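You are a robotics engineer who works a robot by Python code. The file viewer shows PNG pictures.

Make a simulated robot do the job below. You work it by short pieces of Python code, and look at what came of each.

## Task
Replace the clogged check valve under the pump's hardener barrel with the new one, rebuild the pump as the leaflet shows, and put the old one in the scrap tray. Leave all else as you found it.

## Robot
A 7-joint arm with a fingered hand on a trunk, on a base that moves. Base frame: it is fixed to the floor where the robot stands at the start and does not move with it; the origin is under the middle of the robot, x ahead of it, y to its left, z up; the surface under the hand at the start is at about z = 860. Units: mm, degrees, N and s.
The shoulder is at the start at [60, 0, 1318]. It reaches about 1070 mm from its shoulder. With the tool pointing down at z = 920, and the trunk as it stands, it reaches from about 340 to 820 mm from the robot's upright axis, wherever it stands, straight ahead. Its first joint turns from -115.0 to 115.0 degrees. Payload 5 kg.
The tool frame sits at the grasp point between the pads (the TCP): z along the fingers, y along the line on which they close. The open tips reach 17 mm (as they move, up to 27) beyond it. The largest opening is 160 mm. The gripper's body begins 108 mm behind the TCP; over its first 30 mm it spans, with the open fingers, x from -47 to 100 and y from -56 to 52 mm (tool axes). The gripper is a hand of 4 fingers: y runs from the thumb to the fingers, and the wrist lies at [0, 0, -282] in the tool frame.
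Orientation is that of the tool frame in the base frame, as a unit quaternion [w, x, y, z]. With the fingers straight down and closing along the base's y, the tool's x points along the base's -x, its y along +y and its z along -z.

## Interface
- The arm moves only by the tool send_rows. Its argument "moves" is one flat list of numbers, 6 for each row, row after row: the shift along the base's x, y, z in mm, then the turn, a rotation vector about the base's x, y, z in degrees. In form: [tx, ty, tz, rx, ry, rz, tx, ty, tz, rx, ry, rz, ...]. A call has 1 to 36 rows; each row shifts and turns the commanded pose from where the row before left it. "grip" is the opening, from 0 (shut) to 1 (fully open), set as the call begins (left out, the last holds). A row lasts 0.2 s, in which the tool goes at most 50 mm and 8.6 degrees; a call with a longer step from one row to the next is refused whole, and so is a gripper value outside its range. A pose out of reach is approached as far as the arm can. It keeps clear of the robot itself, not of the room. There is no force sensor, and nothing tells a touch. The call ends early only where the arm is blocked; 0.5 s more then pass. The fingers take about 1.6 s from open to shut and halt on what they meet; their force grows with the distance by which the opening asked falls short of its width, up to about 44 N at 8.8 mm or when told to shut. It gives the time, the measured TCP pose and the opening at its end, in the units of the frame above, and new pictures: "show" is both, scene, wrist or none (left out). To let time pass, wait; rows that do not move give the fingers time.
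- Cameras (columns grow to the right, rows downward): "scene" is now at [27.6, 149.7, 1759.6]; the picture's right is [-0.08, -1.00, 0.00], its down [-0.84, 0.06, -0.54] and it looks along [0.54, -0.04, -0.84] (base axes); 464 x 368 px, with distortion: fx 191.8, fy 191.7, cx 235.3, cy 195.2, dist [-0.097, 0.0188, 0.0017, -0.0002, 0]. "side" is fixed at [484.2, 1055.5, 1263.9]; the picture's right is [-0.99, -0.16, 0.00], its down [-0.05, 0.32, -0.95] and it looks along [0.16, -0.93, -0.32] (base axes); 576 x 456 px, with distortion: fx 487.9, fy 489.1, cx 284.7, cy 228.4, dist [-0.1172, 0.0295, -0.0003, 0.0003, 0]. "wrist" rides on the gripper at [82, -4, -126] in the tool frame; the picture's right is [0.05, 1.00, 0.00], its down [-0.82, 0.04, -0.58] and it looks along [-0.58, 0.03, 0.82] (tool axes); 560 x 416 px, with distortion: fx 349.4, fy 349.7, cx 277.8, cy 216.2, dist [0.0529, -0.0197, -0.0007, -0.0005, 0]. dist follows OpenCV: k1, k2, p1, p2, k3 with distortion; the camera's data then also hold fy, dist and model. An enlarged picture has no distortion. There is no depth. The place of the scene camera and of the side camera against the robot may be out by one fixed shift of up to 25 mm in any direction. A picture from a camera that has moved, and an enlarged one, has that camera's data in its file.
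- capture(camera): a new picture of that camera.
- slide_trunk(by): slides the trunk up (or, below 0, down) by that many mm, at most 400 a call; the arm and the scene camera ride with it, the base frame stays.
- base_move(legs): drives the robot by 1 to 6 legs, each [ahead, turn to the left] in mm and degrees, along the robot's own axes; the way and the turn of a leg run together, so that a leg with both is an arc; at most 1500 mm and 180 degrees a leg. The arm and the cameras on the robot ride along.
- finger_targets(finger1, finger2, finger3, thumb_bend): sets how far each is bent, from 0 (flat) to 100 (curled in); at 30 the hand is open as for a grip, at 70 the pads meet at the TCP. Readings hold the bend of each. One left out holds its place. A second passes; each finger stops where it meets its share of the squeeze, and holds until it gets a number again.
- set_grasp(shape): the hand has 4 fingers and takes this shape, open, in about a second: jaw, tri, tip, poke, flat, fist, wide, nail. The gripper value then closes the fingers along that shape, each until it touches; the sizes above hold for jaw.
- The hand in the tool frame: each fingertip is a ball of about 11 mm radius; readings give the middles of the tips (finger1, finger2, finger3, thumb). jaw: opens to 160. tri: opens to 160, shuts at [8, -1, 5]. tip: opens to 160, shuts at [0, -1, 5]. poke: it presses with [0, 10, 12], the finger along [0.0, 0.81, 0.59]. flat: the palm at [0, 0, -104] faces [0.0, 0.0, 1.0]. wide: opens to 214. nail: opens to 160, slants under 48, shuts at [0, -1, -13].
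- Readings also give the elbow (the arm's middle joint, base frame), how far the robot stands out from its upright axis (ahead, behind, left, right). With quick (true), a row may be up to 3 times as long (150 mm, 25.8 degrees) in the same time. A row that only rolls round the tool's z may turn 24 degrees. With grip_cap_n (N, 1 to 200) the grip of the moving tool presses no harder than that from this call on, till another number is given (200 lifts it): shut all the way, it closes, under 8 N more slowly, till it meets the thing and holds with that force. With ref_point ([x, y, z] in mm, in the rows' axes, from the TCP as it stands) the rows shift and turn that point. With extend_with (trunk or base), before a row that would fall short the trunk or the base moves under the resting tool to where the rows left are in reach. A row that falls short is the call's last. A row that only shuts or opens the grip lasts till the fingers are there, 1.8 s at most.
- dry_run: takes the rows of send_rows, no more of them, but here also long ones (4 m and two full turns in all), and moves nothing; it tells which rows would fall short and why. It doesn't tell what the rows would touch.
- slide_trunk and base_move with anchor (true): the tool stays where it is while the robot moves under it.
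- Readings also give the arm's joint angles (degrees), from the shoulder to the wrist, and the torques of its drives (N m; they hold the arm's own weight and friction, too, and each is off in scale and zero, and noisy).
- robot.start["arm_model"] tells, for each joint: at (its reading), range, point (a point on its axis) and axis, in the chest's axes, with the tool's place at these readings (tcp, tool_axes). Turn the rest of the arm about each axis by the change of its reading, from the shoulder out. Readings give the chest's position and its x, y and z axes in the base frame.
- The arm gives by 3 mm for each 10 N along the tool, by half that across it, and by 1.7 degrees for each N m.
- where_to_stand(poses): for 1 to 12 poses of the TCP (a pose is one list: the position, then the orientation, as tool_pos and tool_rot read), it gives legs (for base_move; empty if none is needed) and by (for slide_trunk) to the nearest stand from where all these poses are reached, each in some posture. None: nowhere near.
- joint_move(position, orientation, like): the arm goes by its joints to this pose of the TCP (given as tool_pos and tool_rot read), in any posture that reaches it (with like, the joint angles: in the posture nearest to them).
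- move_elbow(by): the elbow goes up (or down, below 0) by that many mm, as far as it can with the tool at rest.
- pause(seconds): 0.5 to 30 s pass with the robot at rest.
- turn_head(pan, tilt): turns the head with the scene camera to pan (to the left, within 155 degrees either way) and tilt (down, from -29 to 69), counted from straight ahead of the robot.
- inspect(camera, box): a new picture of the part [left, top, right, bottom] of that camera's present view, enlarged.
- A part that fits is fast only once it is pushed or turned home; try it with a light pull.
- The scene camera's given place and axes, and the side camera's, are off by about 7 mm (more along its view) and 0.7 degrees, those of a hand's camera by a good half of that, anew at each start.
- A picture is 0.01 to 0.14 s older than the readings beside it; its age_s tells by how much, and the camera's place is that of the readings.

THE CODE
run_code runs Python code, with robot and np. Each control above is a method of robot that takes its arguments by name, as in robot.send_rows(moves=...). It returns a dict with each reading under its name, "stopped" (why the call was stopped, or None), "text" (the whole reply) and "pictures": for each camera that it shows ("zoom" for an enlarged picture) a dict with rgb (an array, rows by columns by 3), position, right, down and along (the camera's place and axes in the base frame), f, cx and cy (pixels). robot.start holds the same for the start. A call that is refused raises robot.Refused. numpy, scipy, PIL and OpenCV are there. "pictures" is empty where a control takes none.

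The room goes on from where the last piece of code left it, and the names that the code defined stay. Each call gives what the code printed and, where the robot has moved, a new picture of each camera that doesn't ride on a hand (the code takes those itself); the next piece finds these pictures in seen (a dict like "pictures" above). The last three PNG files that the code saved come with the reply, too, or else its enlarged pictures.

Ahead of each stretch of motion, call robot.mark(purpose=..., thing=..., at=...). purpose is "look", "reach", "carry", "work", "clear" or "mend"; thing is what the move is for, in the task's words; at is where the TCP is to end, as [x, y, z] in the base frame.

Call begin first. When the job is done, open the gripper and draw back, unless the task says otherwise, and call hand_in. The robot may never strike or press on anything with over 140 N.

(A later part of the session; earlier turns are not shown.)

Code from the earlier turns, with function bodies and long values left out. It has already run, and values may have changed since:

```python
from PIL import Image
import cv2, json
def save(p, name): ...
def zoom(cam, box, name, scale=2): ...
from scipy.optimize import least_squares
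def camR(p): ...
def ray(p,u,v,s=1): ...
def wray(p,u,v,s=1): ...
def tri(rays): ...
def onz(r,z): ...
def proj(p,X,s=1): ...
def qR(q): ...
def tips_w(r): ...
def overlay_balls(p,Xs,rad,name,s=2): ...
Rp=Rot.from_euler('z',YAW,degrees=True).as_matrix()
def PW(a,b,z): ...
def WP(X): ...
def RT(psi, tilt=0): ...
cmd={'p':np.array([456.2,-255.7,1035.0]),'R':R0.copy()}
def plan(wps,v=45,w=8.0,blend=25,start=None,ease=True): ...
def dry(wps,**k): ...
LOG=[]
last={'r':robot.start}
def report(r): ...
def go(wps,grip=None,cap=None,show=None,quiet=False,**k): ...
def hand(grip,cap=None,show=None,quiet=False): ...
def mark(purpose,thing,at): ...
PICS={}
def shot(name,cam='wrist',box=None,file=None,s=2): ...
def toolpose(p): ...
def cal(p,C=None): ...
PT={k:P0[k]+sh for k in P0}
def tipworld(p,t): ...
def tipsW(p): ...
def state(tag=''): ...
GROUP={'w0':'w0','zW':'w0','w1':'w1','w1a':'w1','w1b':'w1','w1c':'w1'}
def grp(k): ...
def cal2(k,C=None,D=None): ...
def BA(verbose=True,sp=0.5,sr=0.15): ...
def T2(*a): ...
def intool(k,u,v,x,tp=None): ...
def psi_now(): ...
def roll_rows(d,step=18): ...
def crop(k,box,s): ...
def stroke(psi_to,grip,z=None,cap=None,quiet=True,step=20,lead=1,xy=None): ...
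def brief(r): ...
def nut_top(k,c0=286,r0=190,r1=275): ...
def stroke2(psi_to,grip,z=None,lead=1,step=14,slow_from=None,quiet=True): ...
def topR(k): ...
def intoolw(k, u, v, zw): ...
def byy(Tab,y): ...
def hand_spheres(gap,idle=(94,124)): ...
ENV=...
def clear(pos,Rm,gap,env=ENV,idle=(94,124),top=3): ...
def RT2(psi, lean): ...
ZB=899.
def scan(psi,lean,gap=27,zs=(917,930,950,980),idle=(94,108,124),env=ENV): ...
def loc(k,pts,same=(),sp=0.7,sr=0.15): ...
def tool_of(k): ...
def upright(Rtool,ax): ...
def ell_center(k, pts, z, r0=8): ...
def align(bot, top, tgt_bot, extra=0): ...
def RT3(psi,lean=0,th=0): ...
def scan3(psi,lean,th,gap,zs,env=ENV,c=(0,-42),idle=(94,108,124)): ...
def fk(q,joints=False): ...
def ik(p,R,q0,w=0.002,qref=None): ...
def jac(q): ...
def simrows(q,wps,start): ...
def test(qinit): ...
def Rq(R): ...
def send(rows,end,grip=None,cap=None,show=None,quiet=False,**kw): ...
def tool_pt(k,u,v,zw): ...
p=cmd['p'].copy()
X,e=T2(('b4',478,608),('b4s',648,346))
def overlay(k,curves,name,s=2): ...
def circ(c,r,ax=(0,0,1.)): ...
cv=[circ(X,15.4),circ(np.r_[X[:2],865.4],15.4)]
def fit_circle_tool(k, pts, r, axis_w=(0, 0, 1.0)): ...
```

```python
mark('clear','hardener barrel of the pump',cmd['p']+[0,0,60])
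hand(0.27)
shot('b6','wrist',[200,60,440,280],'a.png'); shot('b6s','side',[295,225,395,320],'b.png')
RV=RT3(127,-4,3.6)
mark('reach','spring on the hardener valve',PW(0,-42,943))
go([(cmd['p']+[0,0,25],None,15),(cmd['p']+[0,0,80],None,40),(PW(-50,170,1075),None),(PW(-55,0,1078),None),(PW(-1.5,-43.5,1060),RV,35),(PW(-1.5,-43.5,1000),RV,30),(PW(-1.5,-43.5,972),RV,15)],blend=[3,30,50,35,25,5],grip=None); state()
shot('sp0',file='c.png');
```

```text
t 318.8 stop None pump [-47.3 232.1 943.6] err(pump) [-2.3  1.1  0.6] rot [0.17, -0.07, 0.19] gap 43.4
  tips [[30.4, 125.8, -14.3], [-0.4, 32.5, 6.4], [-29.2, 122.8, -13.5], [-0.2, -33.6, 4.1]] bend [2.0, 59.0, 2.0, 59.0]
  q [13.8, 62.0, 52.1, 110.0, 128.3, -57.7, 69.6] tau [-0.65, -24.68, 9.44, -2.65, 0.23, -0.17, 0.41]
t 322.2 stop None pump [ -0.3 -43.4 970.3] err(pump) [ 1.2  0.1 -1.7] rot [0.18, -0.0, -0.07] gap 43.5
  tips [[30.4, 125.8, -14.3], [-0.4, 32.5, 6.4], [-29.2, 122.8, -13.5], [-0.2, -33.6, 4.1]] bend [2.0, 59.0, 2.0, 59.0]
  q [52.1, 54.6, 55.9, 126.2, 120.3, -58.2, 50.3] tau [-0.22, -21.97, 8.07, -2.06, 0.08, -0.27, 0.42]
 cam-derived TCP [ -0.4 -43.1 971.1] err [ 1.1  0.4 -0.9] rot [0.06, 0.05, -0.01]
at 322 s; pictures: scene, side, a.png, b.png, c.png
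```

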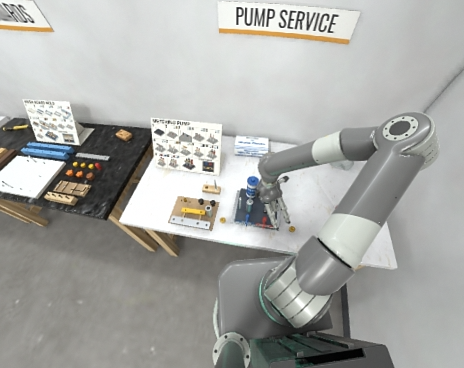

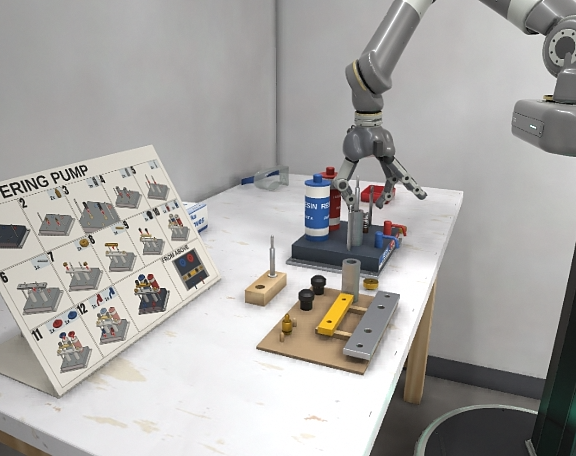

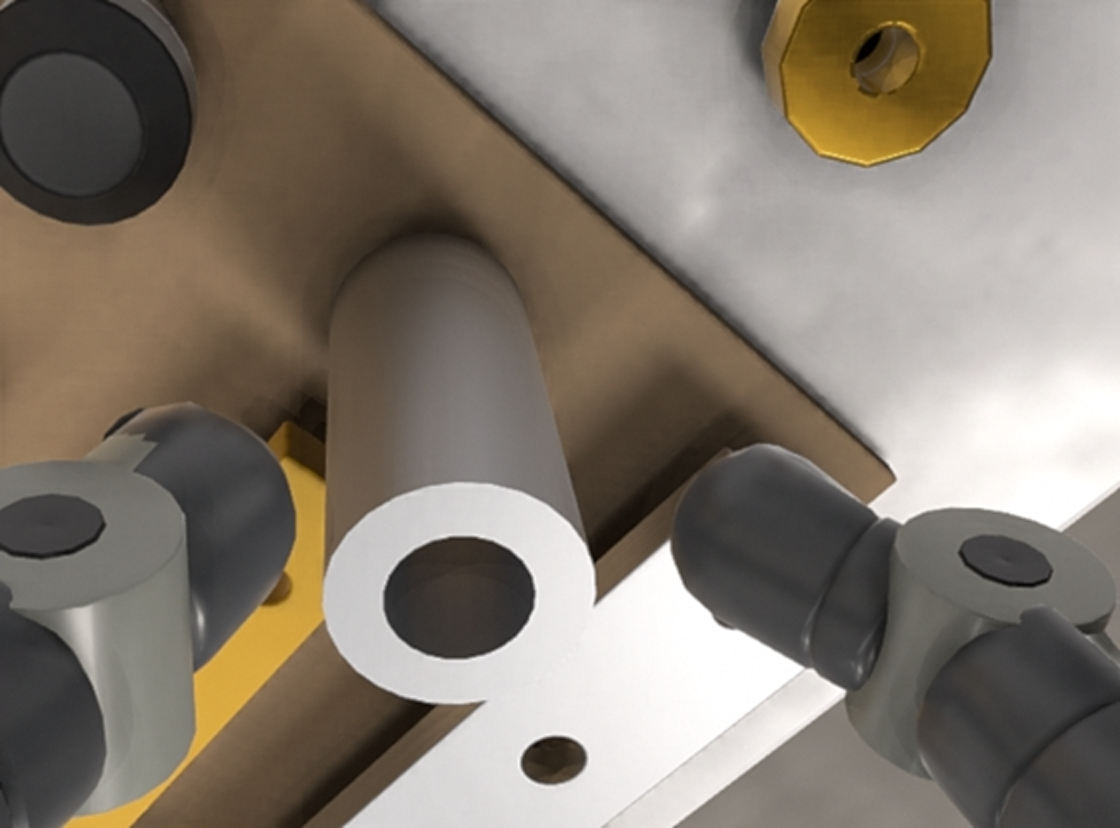

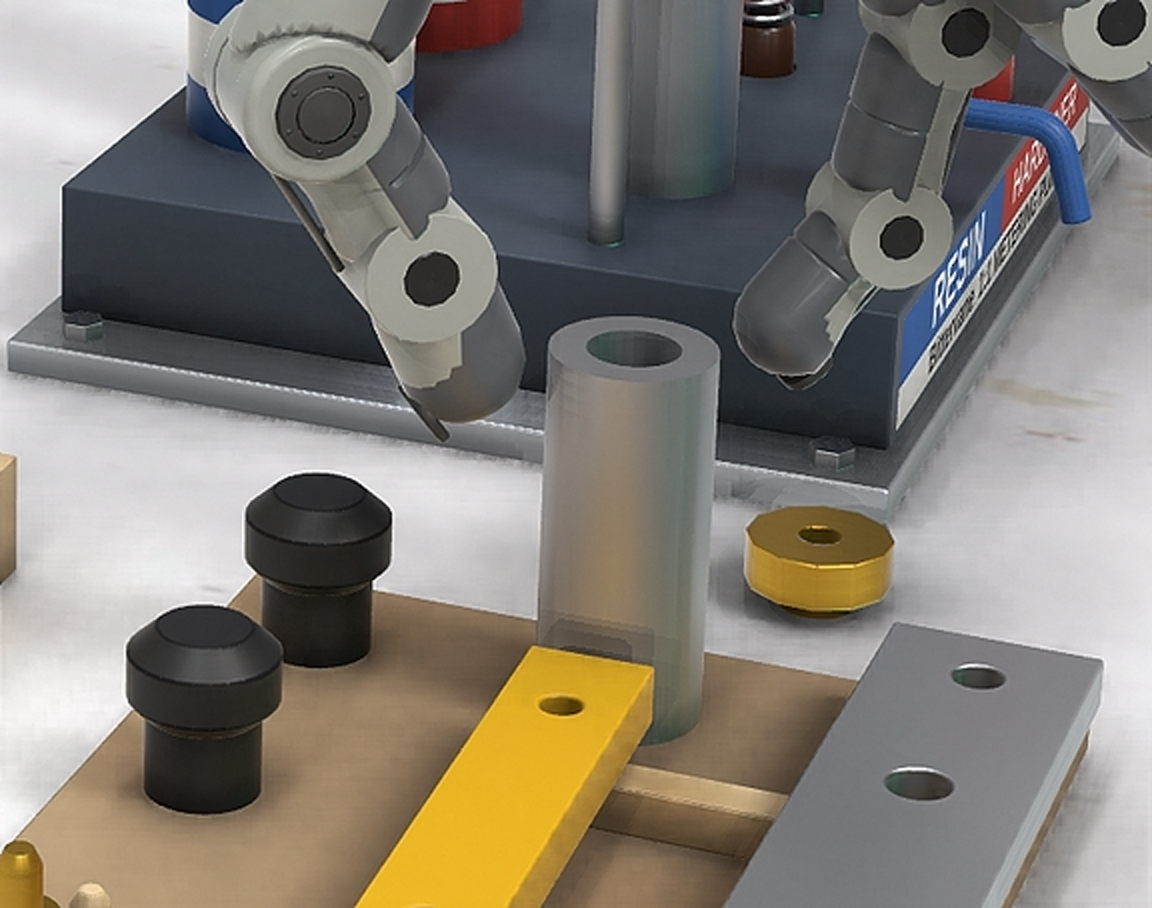

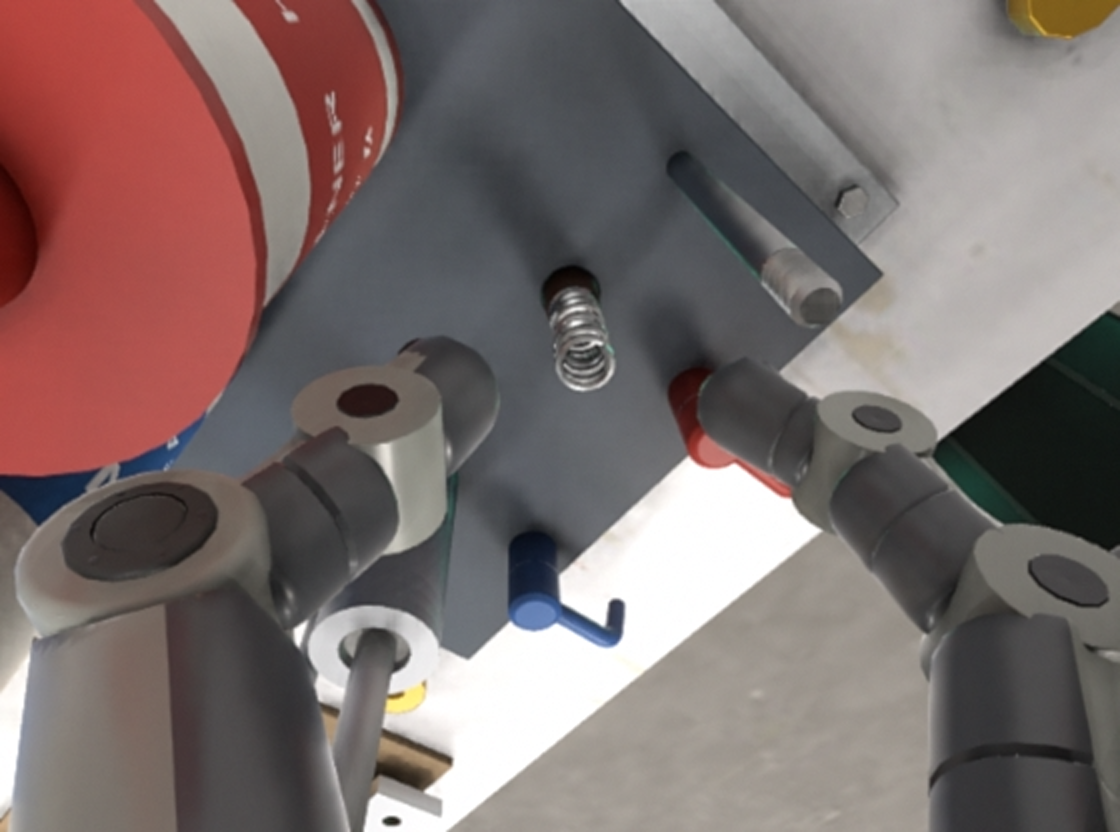

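```python
X,e=T2(('b6',460,597),('b6s',634,348)); BARP=X; print('barrel top',WP(X),e)
shot('sp1','wrist',[240,120,340,210],'a.png'); GROUP['sp1']='sp0'; shot('sp1s','side',[345,200,395,240],'b.png');
```

```text
barrel top [-49.4 240.3 940.7] [0.2, 0.2]
at 322 s; pictures: a.png, b.png
```

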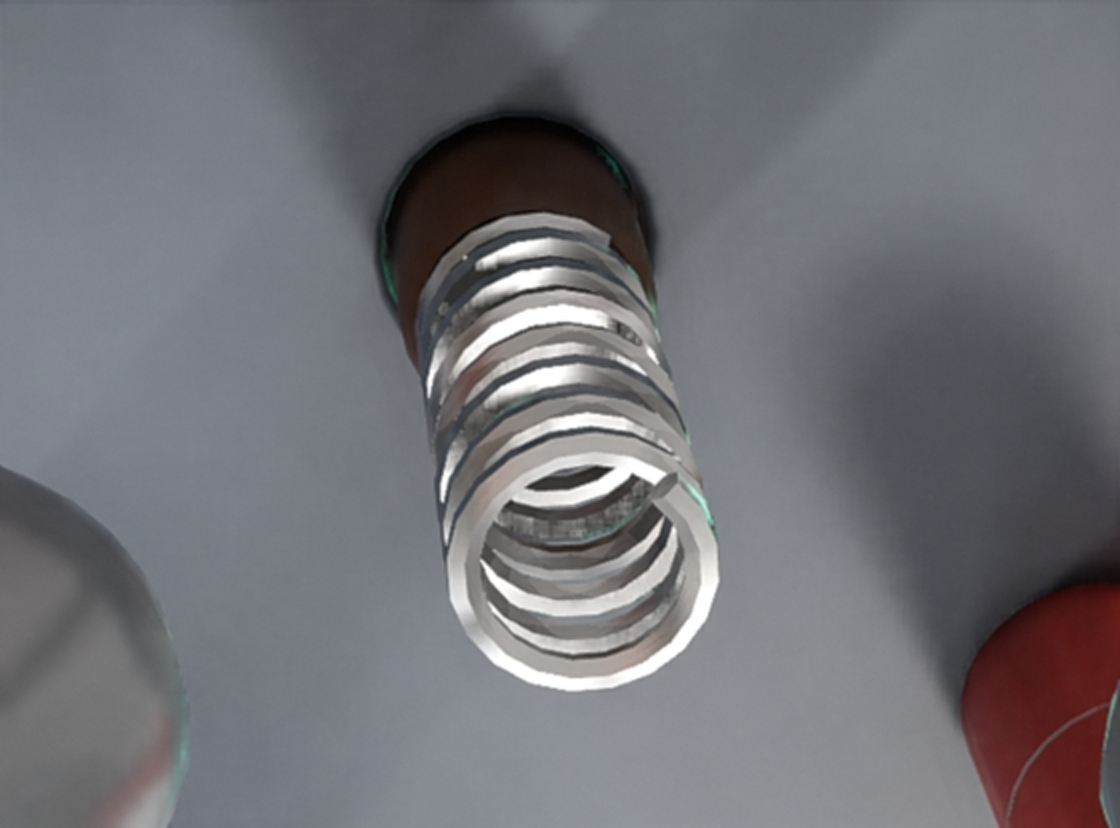

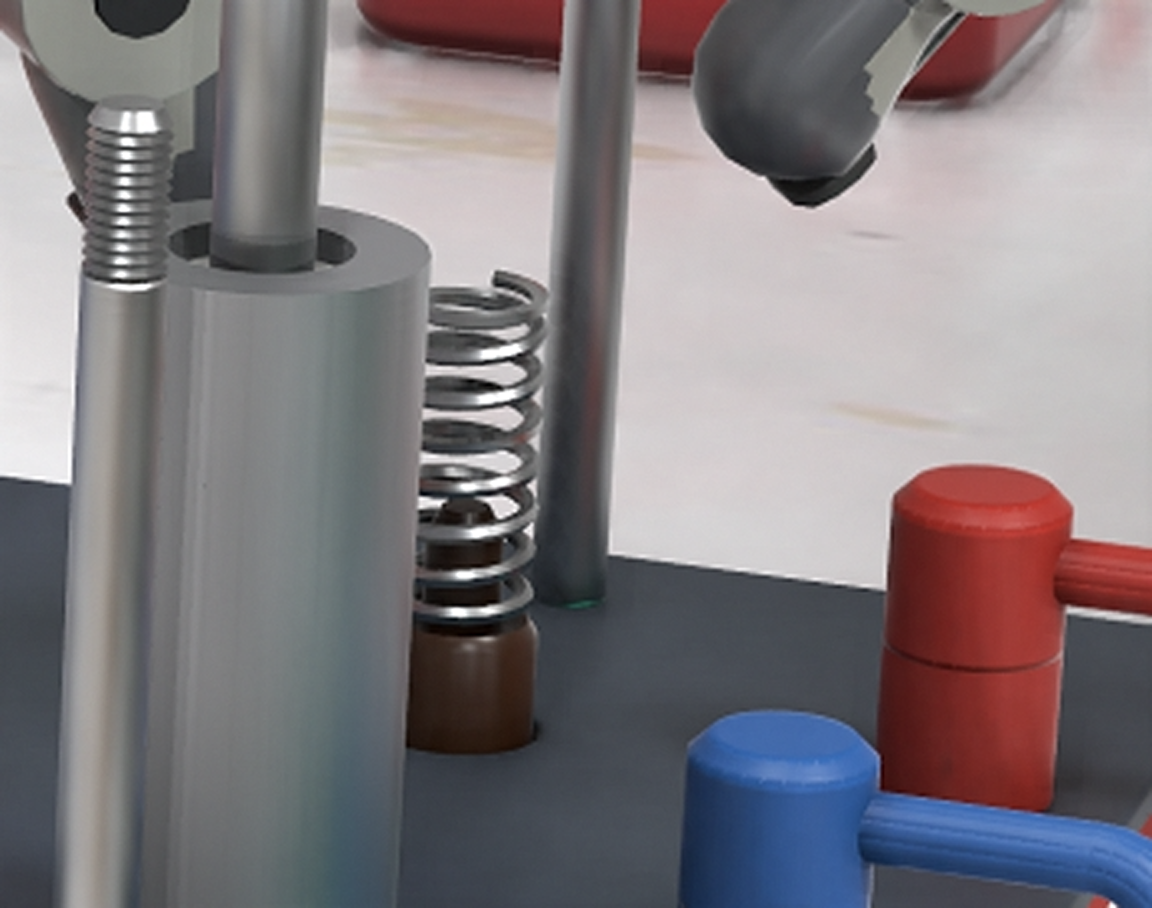

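```python
loc('sp0',[('nutR',820,307),('spB',534,612),('boltFR',851,203)],same=['sp1'])
X,e=T2(('sp1',582,563),('sp1s',481,297)); print('spring top',WP(X),e); SPT=X
c,rr=ell_center('sp1',[(377,250),(520,113),(657,240),(430,150),(620,152)],ZB); print('hole',WP(c),rr); PT['vhole']=c
def clear_mat(pos,Rm,gap,cyl,idle=(94,108,124),top=3):
    out=clear(pos,Rm,gap,cyl,idle,top=9)
    S,nm=hand_spheres(gap,idle); C=(np.array(pos)+S[:,:3]@(Rp.T@Rm).T)
    for k,(a0,a1,b0,b1,z1) in BOX.items():
        q=np.c_[np.maximum(a0-C[:,0],C[:,0]-a1),np.maximum(b0-C[:,1],C[:,1]-b1),C[:,2]-z1]
        d=np.linalg.norm(np.maximum(q,0),axis=1)+np.minimum(q.max(1),0)-S[:,3]; i=d.argmin(); out.append((round(float(d[i]),1),k,nm[i]))
    return sorted(out)[:top]
BOX={'yoke':(-65,-41,262,391,886.8),'plate':(-137,-97,221,431,885),'railL':(-129,-34,368,379,876),'wood':(84,126,220,317,886)}
base={'kR':(12,239,14.5,865,899),'kL':(12,305,14.5,865,899),'bar':(-49.4,240.3,16,865,941),'plg':(105,242,5,880,969)}
pegs={'L':(6.4,417.7),'R':(5.9,368.3)}
for pg in 'LR':
    o=pegs['R' if pg=='L' else 'L']; s=pegs[pg]
    e1=dict(base,valve=(8.5,393.2,7.5,865,888),stem=(8.5,393.2,4,888,900),peg=(*o,3.75,865,880.3))
    e2=dict(base,spring=(*s,7,865,900.5),peg=(*o,3.75,865,880.3))
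    for psi in (60,75,85,90,95,105,115,127):
        print(pg,psi,'spring:',clear_mat((*s,896),RT3(psi,-4,3.6),24,e1,top=2),' valve:',clear_mat((8.5,393.2,892),RT3(psi,-4,3.6),24,e2,top=3))
```

```text
loc sp0 [0.46, 0.41, 1.08] [0.08, 0.21, 0.07] res [-0.19, -0.19, -0.04, 0.3, 0.17, -0.03]
spring top [ -0.2 -42.  945.9] [0.1, 0.1]
hole [ -0.8 -41.5 899. ] 9.073222076680166
L 60 spring: [(2.9, 'valve', 'th'), (6.1, 'stem', 'th')]  valve: [(4.0, 'plate', 'idle'), (4.2, 'spring', 'f2'), (11.6, 'peg', 'th')]
L 75 spring: [(5.6, 'plate', 'idle'), (8.3, 'valve', 'th')]  valve: [(2.8, 'plate', 'idle'), (9.4, 'yoke', 'f2'), (9.5, 'spring', 'f2')]
L 85 spring: [(6.4, 'plate', 'idle'), (11.6, 'valve', 'th')]  valve: [(4.0, 'plate', 'idle'), (8.3, 'yoke', 'f2'), (9.9, 'railL', 'idle')]
L 90 spring: [(7.4, 'plate', 'idle'), (13.2, 'valve', 'th')]  valve: [(2.8, 'plate', 'idle'), (8.5, 'yoke', 'f2'), (10.3, 'railL', 'idle')]
L 95 spring: [(5.1, 'plate', 'idle'), (13.2, 'yoke', 'idle')]  valve: [(1.0, 'plate', 'idle'), (8.4, 'yoke', 'f2'), (13.4, 'railL', 'idle')]
L 105 spring: [(1.6, 'plate', 'idle'), (7.3, 'yoke', 'idle')]  valve: [(-0.7, 'plate', 'idle'), (2.9, 'yoke', 'idle'), (12.3, 'spring', 'th')]
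L 115 spring: [(1.9, 'plate', 'idle'), (3.1, 'yoke', 'idle')]  valve: [(-0.9, 'yoke', 'idle'), (-0.2, 'plate', 'idle'), (5.8, 'railL', 'idle')]
L 127 spring: [(3.1, 'yoke', 'idle'), (4.5, 'plate', 'idle')]  valve: [(-0.9, 'yoke', 'idle'), (3.5, 'plate', 'idle'), (4.7, 'spring', 'th')]
R 60 spring: [(6.2, 'plate', 'idle'), (8.2, 'valve', 'f2')]  valve: [(4.0, 'plate', 'idle'), (7.3, 'spring', 'th'), (9.0, 'peg', 'f2')]
R 75 spring: [(5.5, 'plate', 'idle'), (10.2, 'yoke', 'f2')]  valve: [(2.8, 'plate', 'idle'), (9.4, 'yoke', 'f2'), (12.0, 'railL', 'idle')]
R 85 spring: [(5.6, 'plate', 'idle'), (9.4, 'yoke', 'f2')]  valve: [(4.0, 'plate', 'idle'), (8.3, 'yoke', 'f2'), (9.9, 'railL', 'idle')]
R 90 spring: [(3.7, 'plate', 'idle'), (9.3, 'yoke', 'f2')]  valve: [(2.8, 'plate', 'idle'), (8.5, 'yoke', 'f2'), (10.3, 'railL', 'idle')]
R 95 spring: [(2.4, 'plate', 'idle'), (9.4, 'yoke', 'f2')]  valve: [(1.0, 'plate', 'idle'), (8.4, 'yoke', 'f2'), (12.3, 'spring', 'f2')]
R 105 spring: [(1.4, 'plate', 'idle'), (7.6, 'yoke', 'idle')]  valve: [(-0.7, 'plate', 'idle'), (2.9, 'yoke', 'idle'), (8.9, 'spring', 'f2')]
R 115 spring: [(1.7, 'plate', 'idle'), (3.2, 'yoke', 'idle')]  valve: [(-0.9, 'yoke', 'idle'), (-0.2, 'plate', 'idle'), (5.4, 'spring', 'f2')]
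R 127 spring: [(0.7, 'valve', 'th'), (3.1, 'yoke', 'idle')]  valve: [(-0.9, 'yoke', 'idle'), (0.9, 'spring', 'f2'), (3.5, 'plate', 'idle')]
at 322 s; pictures: none, as the robot has not moved
```

```python
tp,Rm=tool_of('sp0'); err=tp-cmd['p']; print('err',Rp.T@err)
PC=np.array([0,-1.3,4.0])
tg=PW(-0.2,-42,938)-RV@PC-err*np.array([0.8,0.8,0.]); print(WP(tg))
go([(tg,None)],v=9,grip=0.16); state()
shot('sp2','wrist',[200,100,440,280],'a.png'); shot('sp2s','side',[320,170,416,246],'b.png');
```

```text
err [1.6 0.9 0.1]
[ -2.5 -43.1 942.1]
t 323.7 stop None pump [ -3. -43. 943.] err(pump) [-0.5  0.1  0.9] rot [0.18, -0.0, -0.07] gap 25.6
  tips [[30.5, 121.1, -11.9], [-0.4, 22.5, 6.2], [-30.1, 124.0, -13.5], [-0.2, -25.1, 4.0]] bend [4.0, 64.0, 2.0, 63.0]
  q [49.9, 57.9, 52.6, 125.5, 115.1, -56.6, 53.2] tau [-0.02, -21.37, 7.99, -1.77, 0.13, -0.27, 0.39]
 cam-derived TCP [ -2.9 -42.1 942.5] err [-0.4  1.   0.4] rot [0.08, 0.03, 0.08]
at 324 s; pictures: scene, side, a.png, b.png
```

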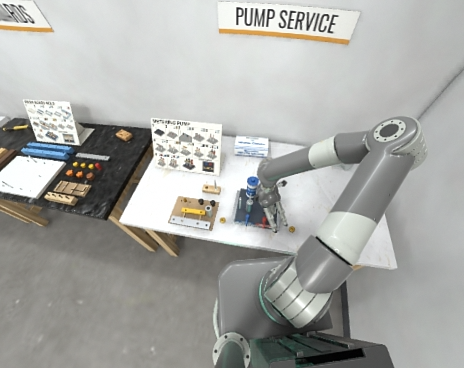

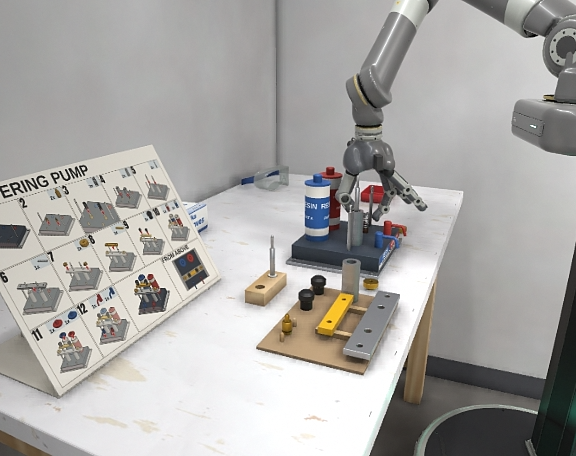

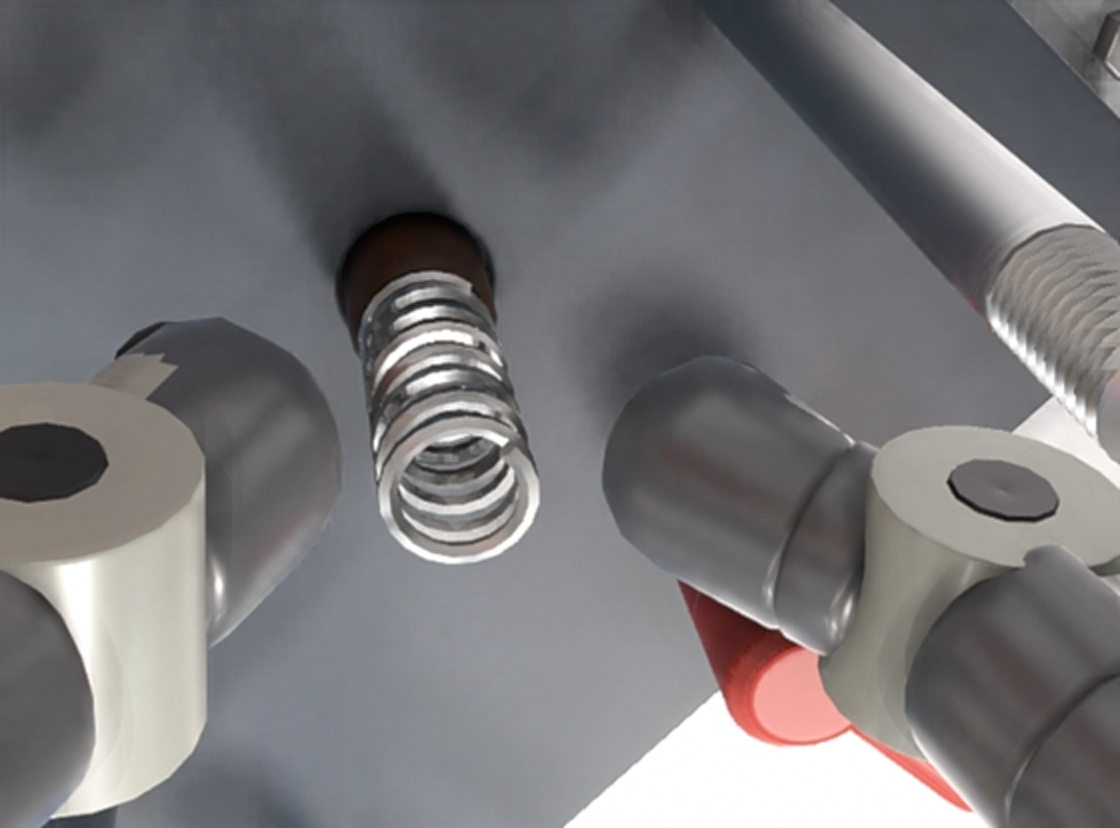

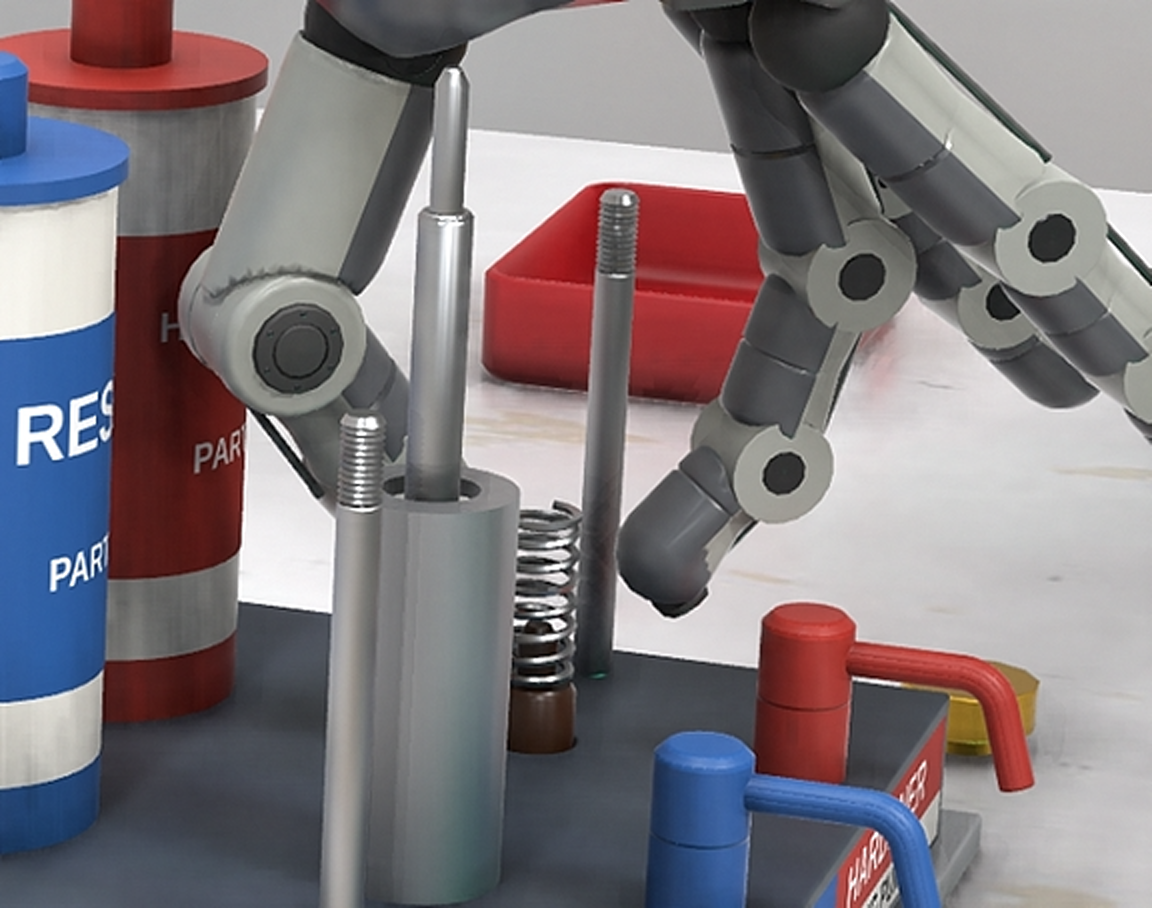

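```python
c=tool_pt('sp2',459,497,945.9); c2=c+RV.T@np.array([0,0,-7.9]); print(c,c2)
d=RV@(c2-PC); d[2]=0; print('shift',Rp.T@d)
go([(cmd['p']+d,None)],v=3,quiet=True)
hand(0.0,cap=12); 
shot('sp3','wrist',[200,100,440,280],'a.png')
SP_grasp=dict(cmd)
mark('carry','spring of the hardener side',PW(6.4,417.7,896))
go([(cmd['p']+[0,0,22],None)],v=5); state()
shot('sp4','wrist',[200,100,440,280],'b.png'); shot('sp4s','side',[340,185,410,241],'c.png');
```

```text
[ 2.2 -1.  -3.4] [ 1.6 -1.5  4.5]
shift [ 1.1 -1.2  0. ]
t 325.6 stop None pump [ -1.8 -44.5 942.9] err(pump) [-0.5 -0.2  0.8] rot [0.03, -0.07, -0.06] gap 11.1
  tips [[29.3, 111.8, -4.4], [0.0, 14.4, 5.9], [-29.8, 112.1, -5.5], [0.6, -19.0, 3.3]] bend [12.0, 69.0, 13.0, 67.0]
  q [50.1, 57.8, 52.6, 125.5, 115.1, -56.6, 53.0] tau [-0.2, -21.88, 7.57, -1.32, 0.15, -0.38, 0.5]
t 327.1 stop None pump [ -0.5 -43.7 964.2] err(pump) [0.8 0.6 0.1] rot [0.03, -0.07, -0.06] gap 11.1
  tips [[30.4, 95.4, 3.9], [0.0, 14.4, 5.9], [-30.0, 96.6, 3.7], [0.6, -19.0, 3.3]] bend [27.0, 69.0, 25.0, 67.0]
  q [51.3, 55.1, 54.6, 126.1, 118.9, -57.2, 51.0] tau [-0.1, -20.91, 7.66, -2.13, 0.09, -0.34, 0.39]
 cam-derived TCP [ -0.7 -42.9 963. ] err [ 0.6  1.4 -1.1] rot [0.02, -0.09, 0.04]
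at 327 s; pictures: scene, side, a.png, b.png, c.png
```

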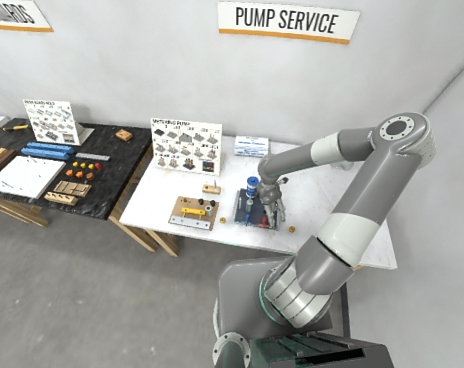

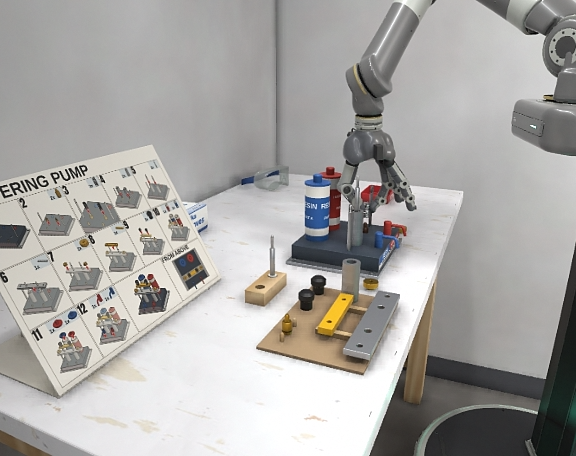

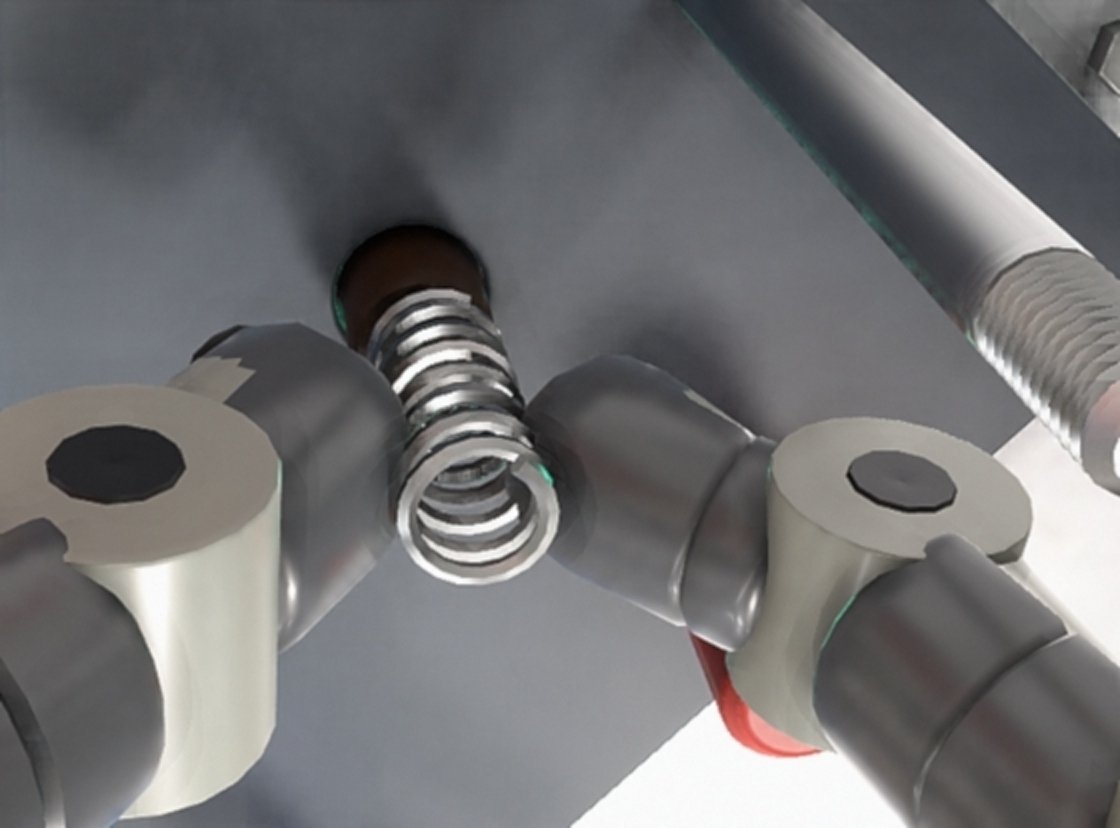

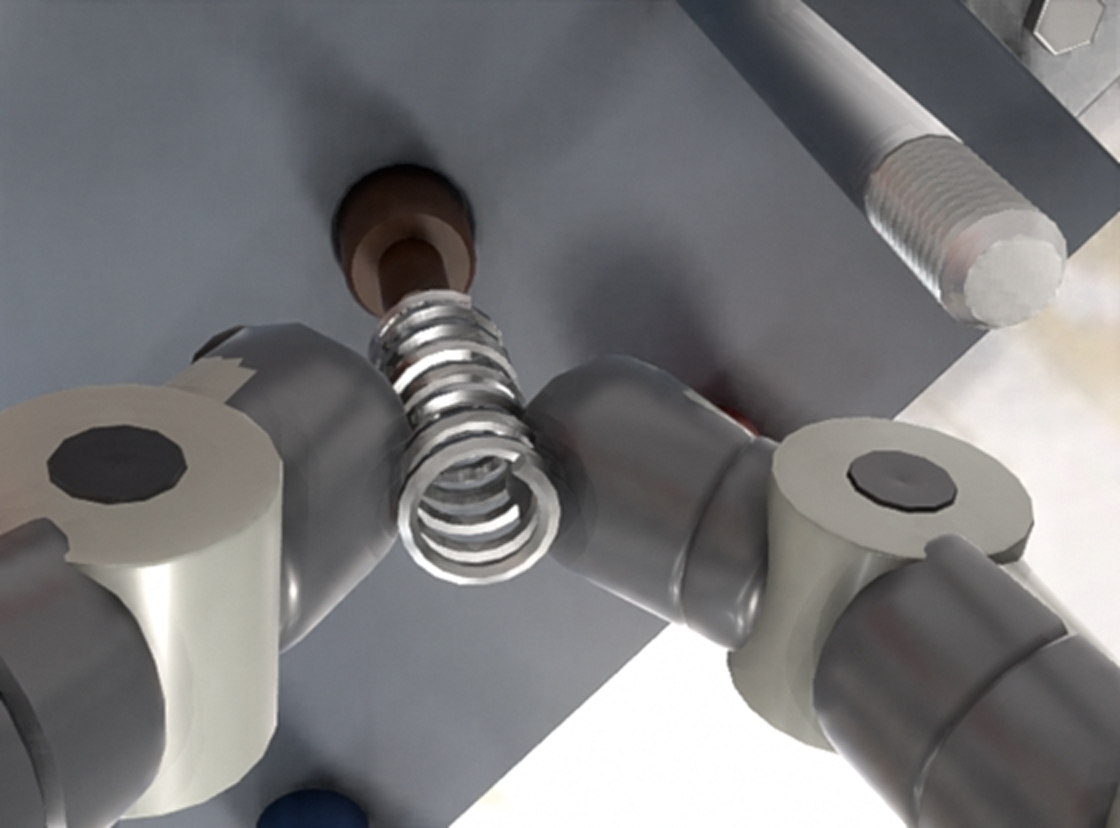

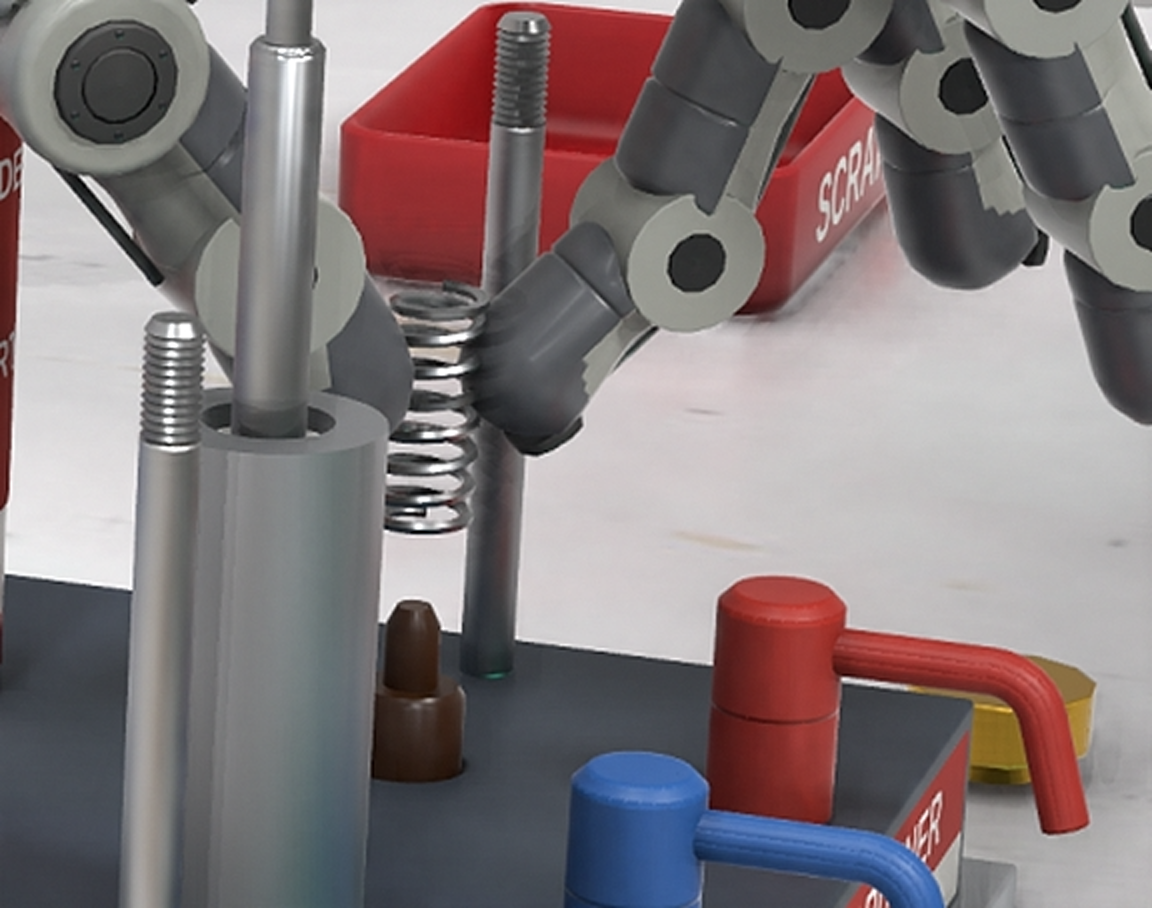

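```python
import inspect as _insp
print(cmd, WP(cmd['p']))
print({k:np.round(WP(v),1).tolist() if False else np.round(v,1).tolist() for k,v in PT.items()})
```

```text
{'p': array([468. , -49.1, 964.1]), 'R': array([[ 0.4, -0.9, -0. ],
       [-0.9, -0.4, -0.1],
       [ 0.1,  0.1, -1. ]])} [ -1.3 -44.3 964.1]
{'nutL': [503.1, 78.1, 1000.1], 'nutR': [458.5, -91.7, 1000.0], 'knobL': [491.5, 34.0, 1070.8], 'knobR': [470.1, -47.2, 1070.6], 'lidB': [578.2, 10.1, 1045.0], 'lidR': [556.7, -70.2, 1045.0], 'spB': [440.6, 47.0, 932.7], 'spR': [419.1, -33.6, 932.7], 'boltFL': [451.5, 119.1, 872.1], 'plFL': [488.5, 98.7, 984.2], 'plFR': [435.4, -102.8, 984.3], 'ykFL': [486.1, 57.2, 1036.4], 'ykBL': [508.1, 51.5, 1037.1], 'ykFR': [453.4, -65.1, 1037.4], 'matBL': [627.8, 417.7, 865.4], 'matFL': [464.8, 460.6, 865.5], 'matFR': [404.0, 229.2, 865.5], 'matBR': [567.1, 187.2, 865.6], 'holeL': [657.2, 252.7, 886.0], 'holeR': [643.3, 201.0, 886.0], 'valve': [587.9, 371.8, 900.1], 'pegL': [592.0, 396.1, 880.3], 'pegR': [579.1, 348.4, 880.4], 'railL_B': [541.5, 364.2, 876.0], 'railL_F': [450.8, 386.9, 876.0], 'railR_B': [518.8, 277.1, 876.0], 'railR_F': [427.9, 300.2, 876.0], 'boltFR': [393.9, -101.9, 872.0], 'boltBR': [561.4, -146.0, 872.0], 'barR0': [469.9, -47.6, 974.4], 'vhole': [469.2, -46.5, 899.0]}
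at 327 s; pictures: none, as the robot has not moved
```

```python
print(ENV); print(BOX)
shot('c_sc','scene',None,'a.png')
shot('c_sd','side',None,'b.png')
shot('c_w','wrist',None,'c.png')
```

```text
{'resR': (90, -42.1, 24.7, 900.0, 1026), 'lidR': (90, -42.1, 27.7, 1026, 1031), 'lkR': (90, -42.1, 9, 1031, 1045), 'resB': (90, 42.1, 24.7, 900.0, 1026), 'lidB': (90, 42.1, 27.7, 1026, 1031), 'lkB': (90, 42.1, 9, 1031, 1045), 'spR': (-52.6, -41.8, 9, 900.0, 932.3), 'spR2': (-70, -41.8, 4, 920, 929), 'spR3': (-85, -41.8, 5, 905, 929), 'spB': (-52.6, 41.8, 9, 900.0, 932.3), 'spB2': (-70, 41.8, 4, 920, 929), 'spB3': (-85, 41.8, 5, 905, 929), 'tieR': (0, -88, 4, 900.0, 1000), 'tieL': (0, 88, 4, 900.0, 1000), 'barL': (0, 42, 14.5, 900.0, 975), 'rodL': (0, 42, 6, 975, 1026), 'pinL': (0, 42, 5, 1026, 1051)}
{'yoke': (-65, -41, 262, 391, 886.8), 'plate': (-137, -97, 221, 431, 885), 'railL': (-129, -34, 368, 379, 876), 'wood': (84, 126, 220, 317, 886)}
at 327 s; pictures: a.png, b.png, c.png
```

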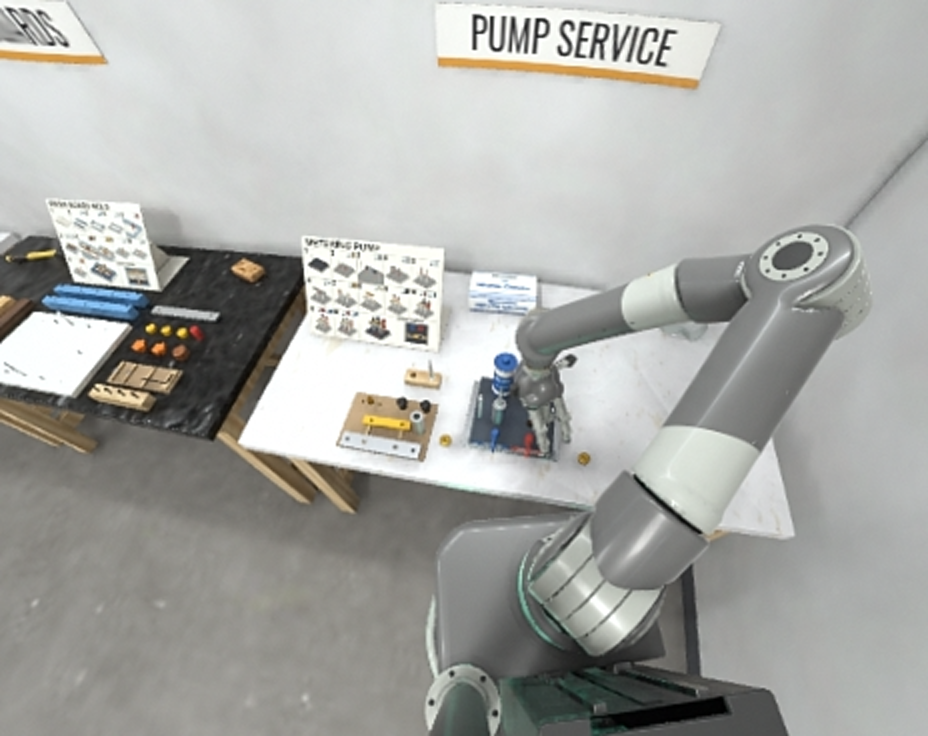

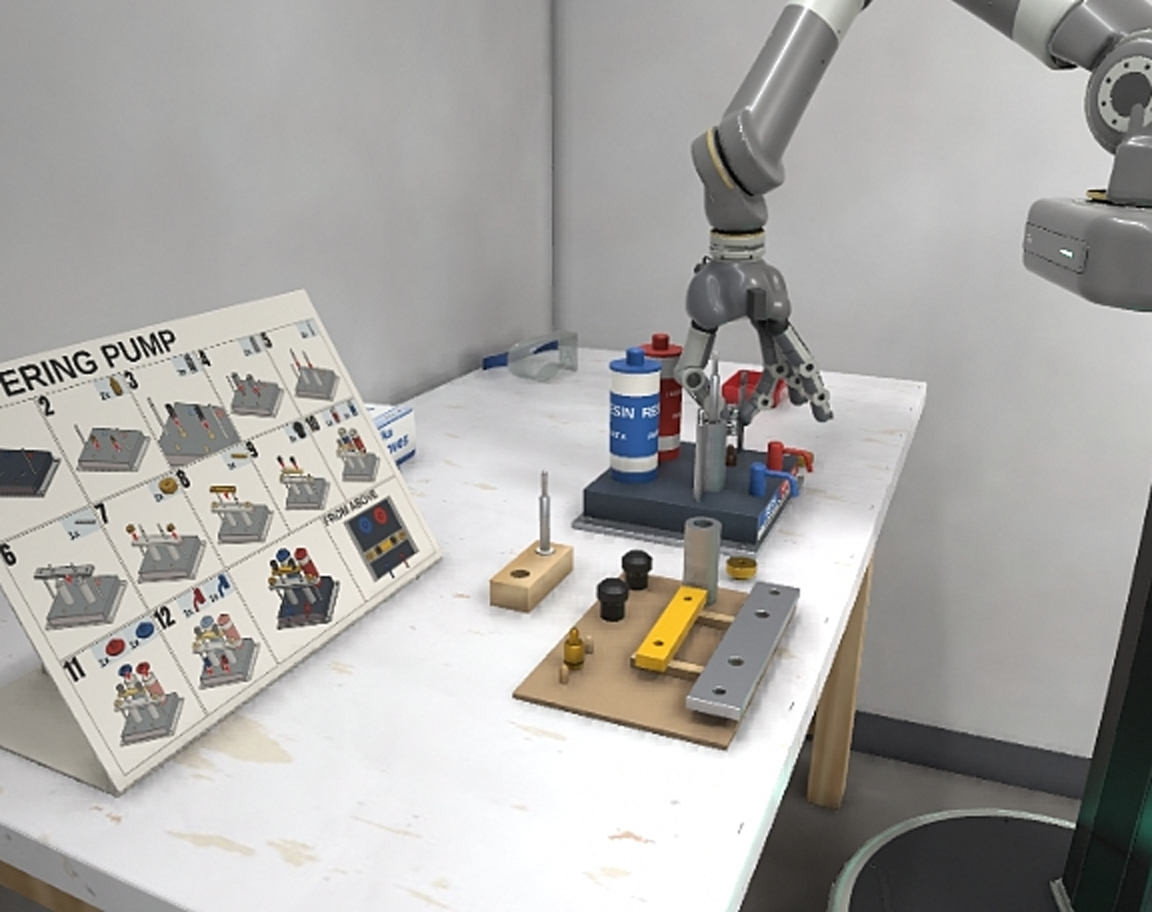

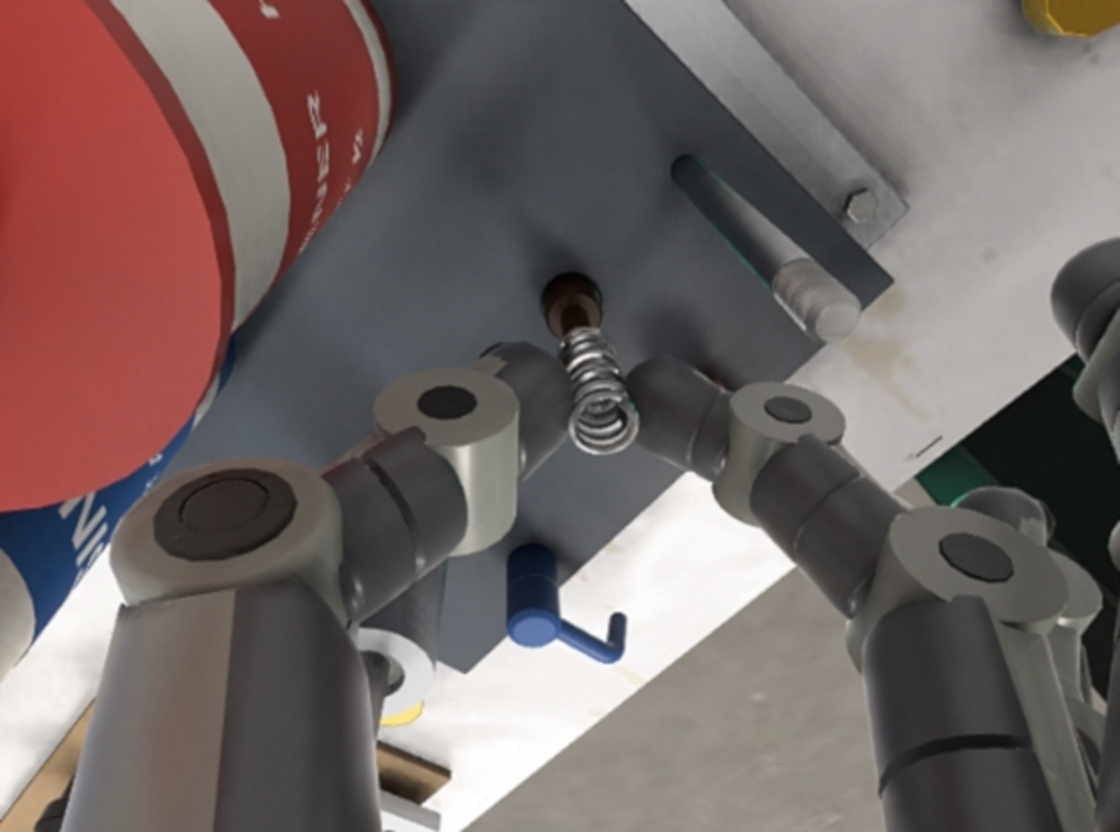

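```python
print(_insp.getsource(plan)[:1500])
print(WP(PT['pegL']),WP(PT['valve']),WP(PT['pegR']),WP(SP_grasp['p']))
print(last['r']['joint angles'], last['r']['finger_gap'], last['r']['fingertips'])
RM=RT3(85,-4,3.6)
# where is the spring relative to TCP (pump axes) at the grasp
print('grasp offset', WP(PT['vhole'])-WP(SP_grasp['p']))
off_t=SP_grasp['R'].T@(PW(-0.5,-41.8,912)-SP_grasp['p']); print('spring bottom in tool (from the grasp)',off_t)
print('at peg pose', Rp.T@(RM@off_t))
MATC={'valve':(8.5,393.2,9,865,900),'pegR':(5.9,368.3,4,865,880.4),'knobL':(12,305,15,865,900),'knobR':(12,239,15,865,900),'bar':(-49.4,240.3,16,865,941),'pl':(105.3,241.9,8,886,969)}
for psi in (60,75,85,100,110):
    print(psi,clear_mat((6.4,417.7,896),RT3(psi,-4,3.6),14,MATC),clear_mat((6.4,417.7,896),RT3(psi,-4,3.6),27,MATC))
shot('c_w2','wrist',[200,100,440,280],'a.png')
shot('c_s2','side',[340,185,410,241],'b.png')
shot('c_s3','side',[260,295,330,351],'c.png')
```

```text
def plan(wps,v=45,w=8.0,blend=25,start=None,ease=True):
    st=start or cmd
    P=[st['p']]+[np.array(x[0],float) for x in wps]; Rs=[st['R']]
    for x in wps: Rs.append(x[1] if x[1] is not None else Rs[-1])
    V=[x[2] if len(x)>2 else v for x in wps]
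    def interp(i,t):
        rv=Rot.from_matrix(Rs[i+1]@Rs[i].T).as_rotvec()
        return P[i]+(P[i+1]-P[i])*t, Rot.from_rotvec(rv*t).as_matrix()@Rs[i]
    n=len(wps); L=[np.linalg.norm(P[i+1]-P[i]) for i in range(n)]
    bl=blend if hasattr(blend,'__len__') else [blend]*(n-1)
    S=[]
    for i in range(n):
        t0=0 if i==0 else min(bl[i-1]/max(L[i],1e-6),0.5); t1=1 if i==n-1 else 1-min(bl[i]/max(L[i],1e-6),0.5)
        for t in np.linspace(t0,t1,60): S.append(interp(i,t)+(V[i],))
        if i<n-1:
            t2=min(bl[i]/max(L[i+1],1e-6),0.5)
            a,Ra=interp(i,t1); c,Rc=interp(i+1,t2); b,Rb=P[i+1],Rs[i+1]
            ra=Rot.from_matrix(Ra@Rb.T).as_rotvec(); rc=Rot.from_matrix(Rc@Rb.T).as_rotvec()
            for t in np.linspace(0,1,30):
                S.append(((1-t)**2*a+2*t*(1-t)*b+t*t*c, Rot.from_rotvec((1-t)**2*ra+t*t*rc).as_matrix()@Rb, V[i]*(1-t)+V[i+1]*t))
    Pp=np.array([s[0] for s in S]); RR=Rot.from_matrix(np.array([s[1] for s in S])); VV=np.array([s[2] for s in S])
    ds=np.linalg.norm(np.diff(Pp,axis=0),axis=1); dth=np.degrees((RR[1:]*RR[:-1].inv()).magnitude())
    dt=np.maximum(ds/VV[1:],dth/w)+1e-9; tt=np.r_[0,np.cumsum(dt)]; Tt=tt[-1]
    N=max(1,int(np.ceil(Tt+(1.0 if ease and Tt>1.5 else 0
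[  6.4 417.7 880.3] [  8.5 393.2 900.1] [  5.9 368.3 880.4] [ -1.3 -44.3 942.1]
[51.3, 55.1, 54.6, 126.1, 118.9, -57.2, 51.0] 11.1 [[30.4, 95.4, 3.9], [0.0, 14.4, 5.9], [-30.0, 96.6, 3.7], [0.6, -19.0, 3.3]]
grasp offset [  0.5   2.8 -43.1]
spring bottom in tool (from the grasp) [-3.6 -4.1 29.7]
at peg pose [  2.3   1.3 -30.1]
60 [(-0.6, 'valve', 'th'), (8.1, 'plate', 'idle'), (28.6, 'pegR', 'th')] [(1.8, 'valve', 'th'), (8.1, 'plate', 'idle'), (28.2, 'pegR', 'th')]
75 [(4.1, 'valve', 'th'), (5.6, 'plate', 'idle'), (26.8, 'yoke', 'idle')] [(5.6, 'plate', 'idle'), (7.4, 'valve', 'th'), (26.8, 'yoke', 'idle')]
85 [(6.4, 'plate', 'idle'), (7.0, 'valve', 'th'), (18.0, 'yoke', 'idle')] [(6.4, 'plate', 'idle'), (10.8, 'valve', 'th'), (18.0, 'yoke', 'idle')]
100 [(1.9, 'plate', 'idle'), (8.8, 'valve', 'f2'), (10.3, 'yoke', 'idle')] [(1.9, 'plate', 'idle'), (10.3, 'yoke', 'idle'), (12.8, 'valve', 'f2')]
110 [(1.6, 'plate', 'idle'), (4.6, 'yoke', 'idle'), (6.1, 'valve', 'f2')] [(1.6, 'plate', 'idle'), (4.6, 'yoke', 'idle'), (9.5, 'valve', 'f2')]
at 327 s; pictures: a.png, b.png, c.png
```

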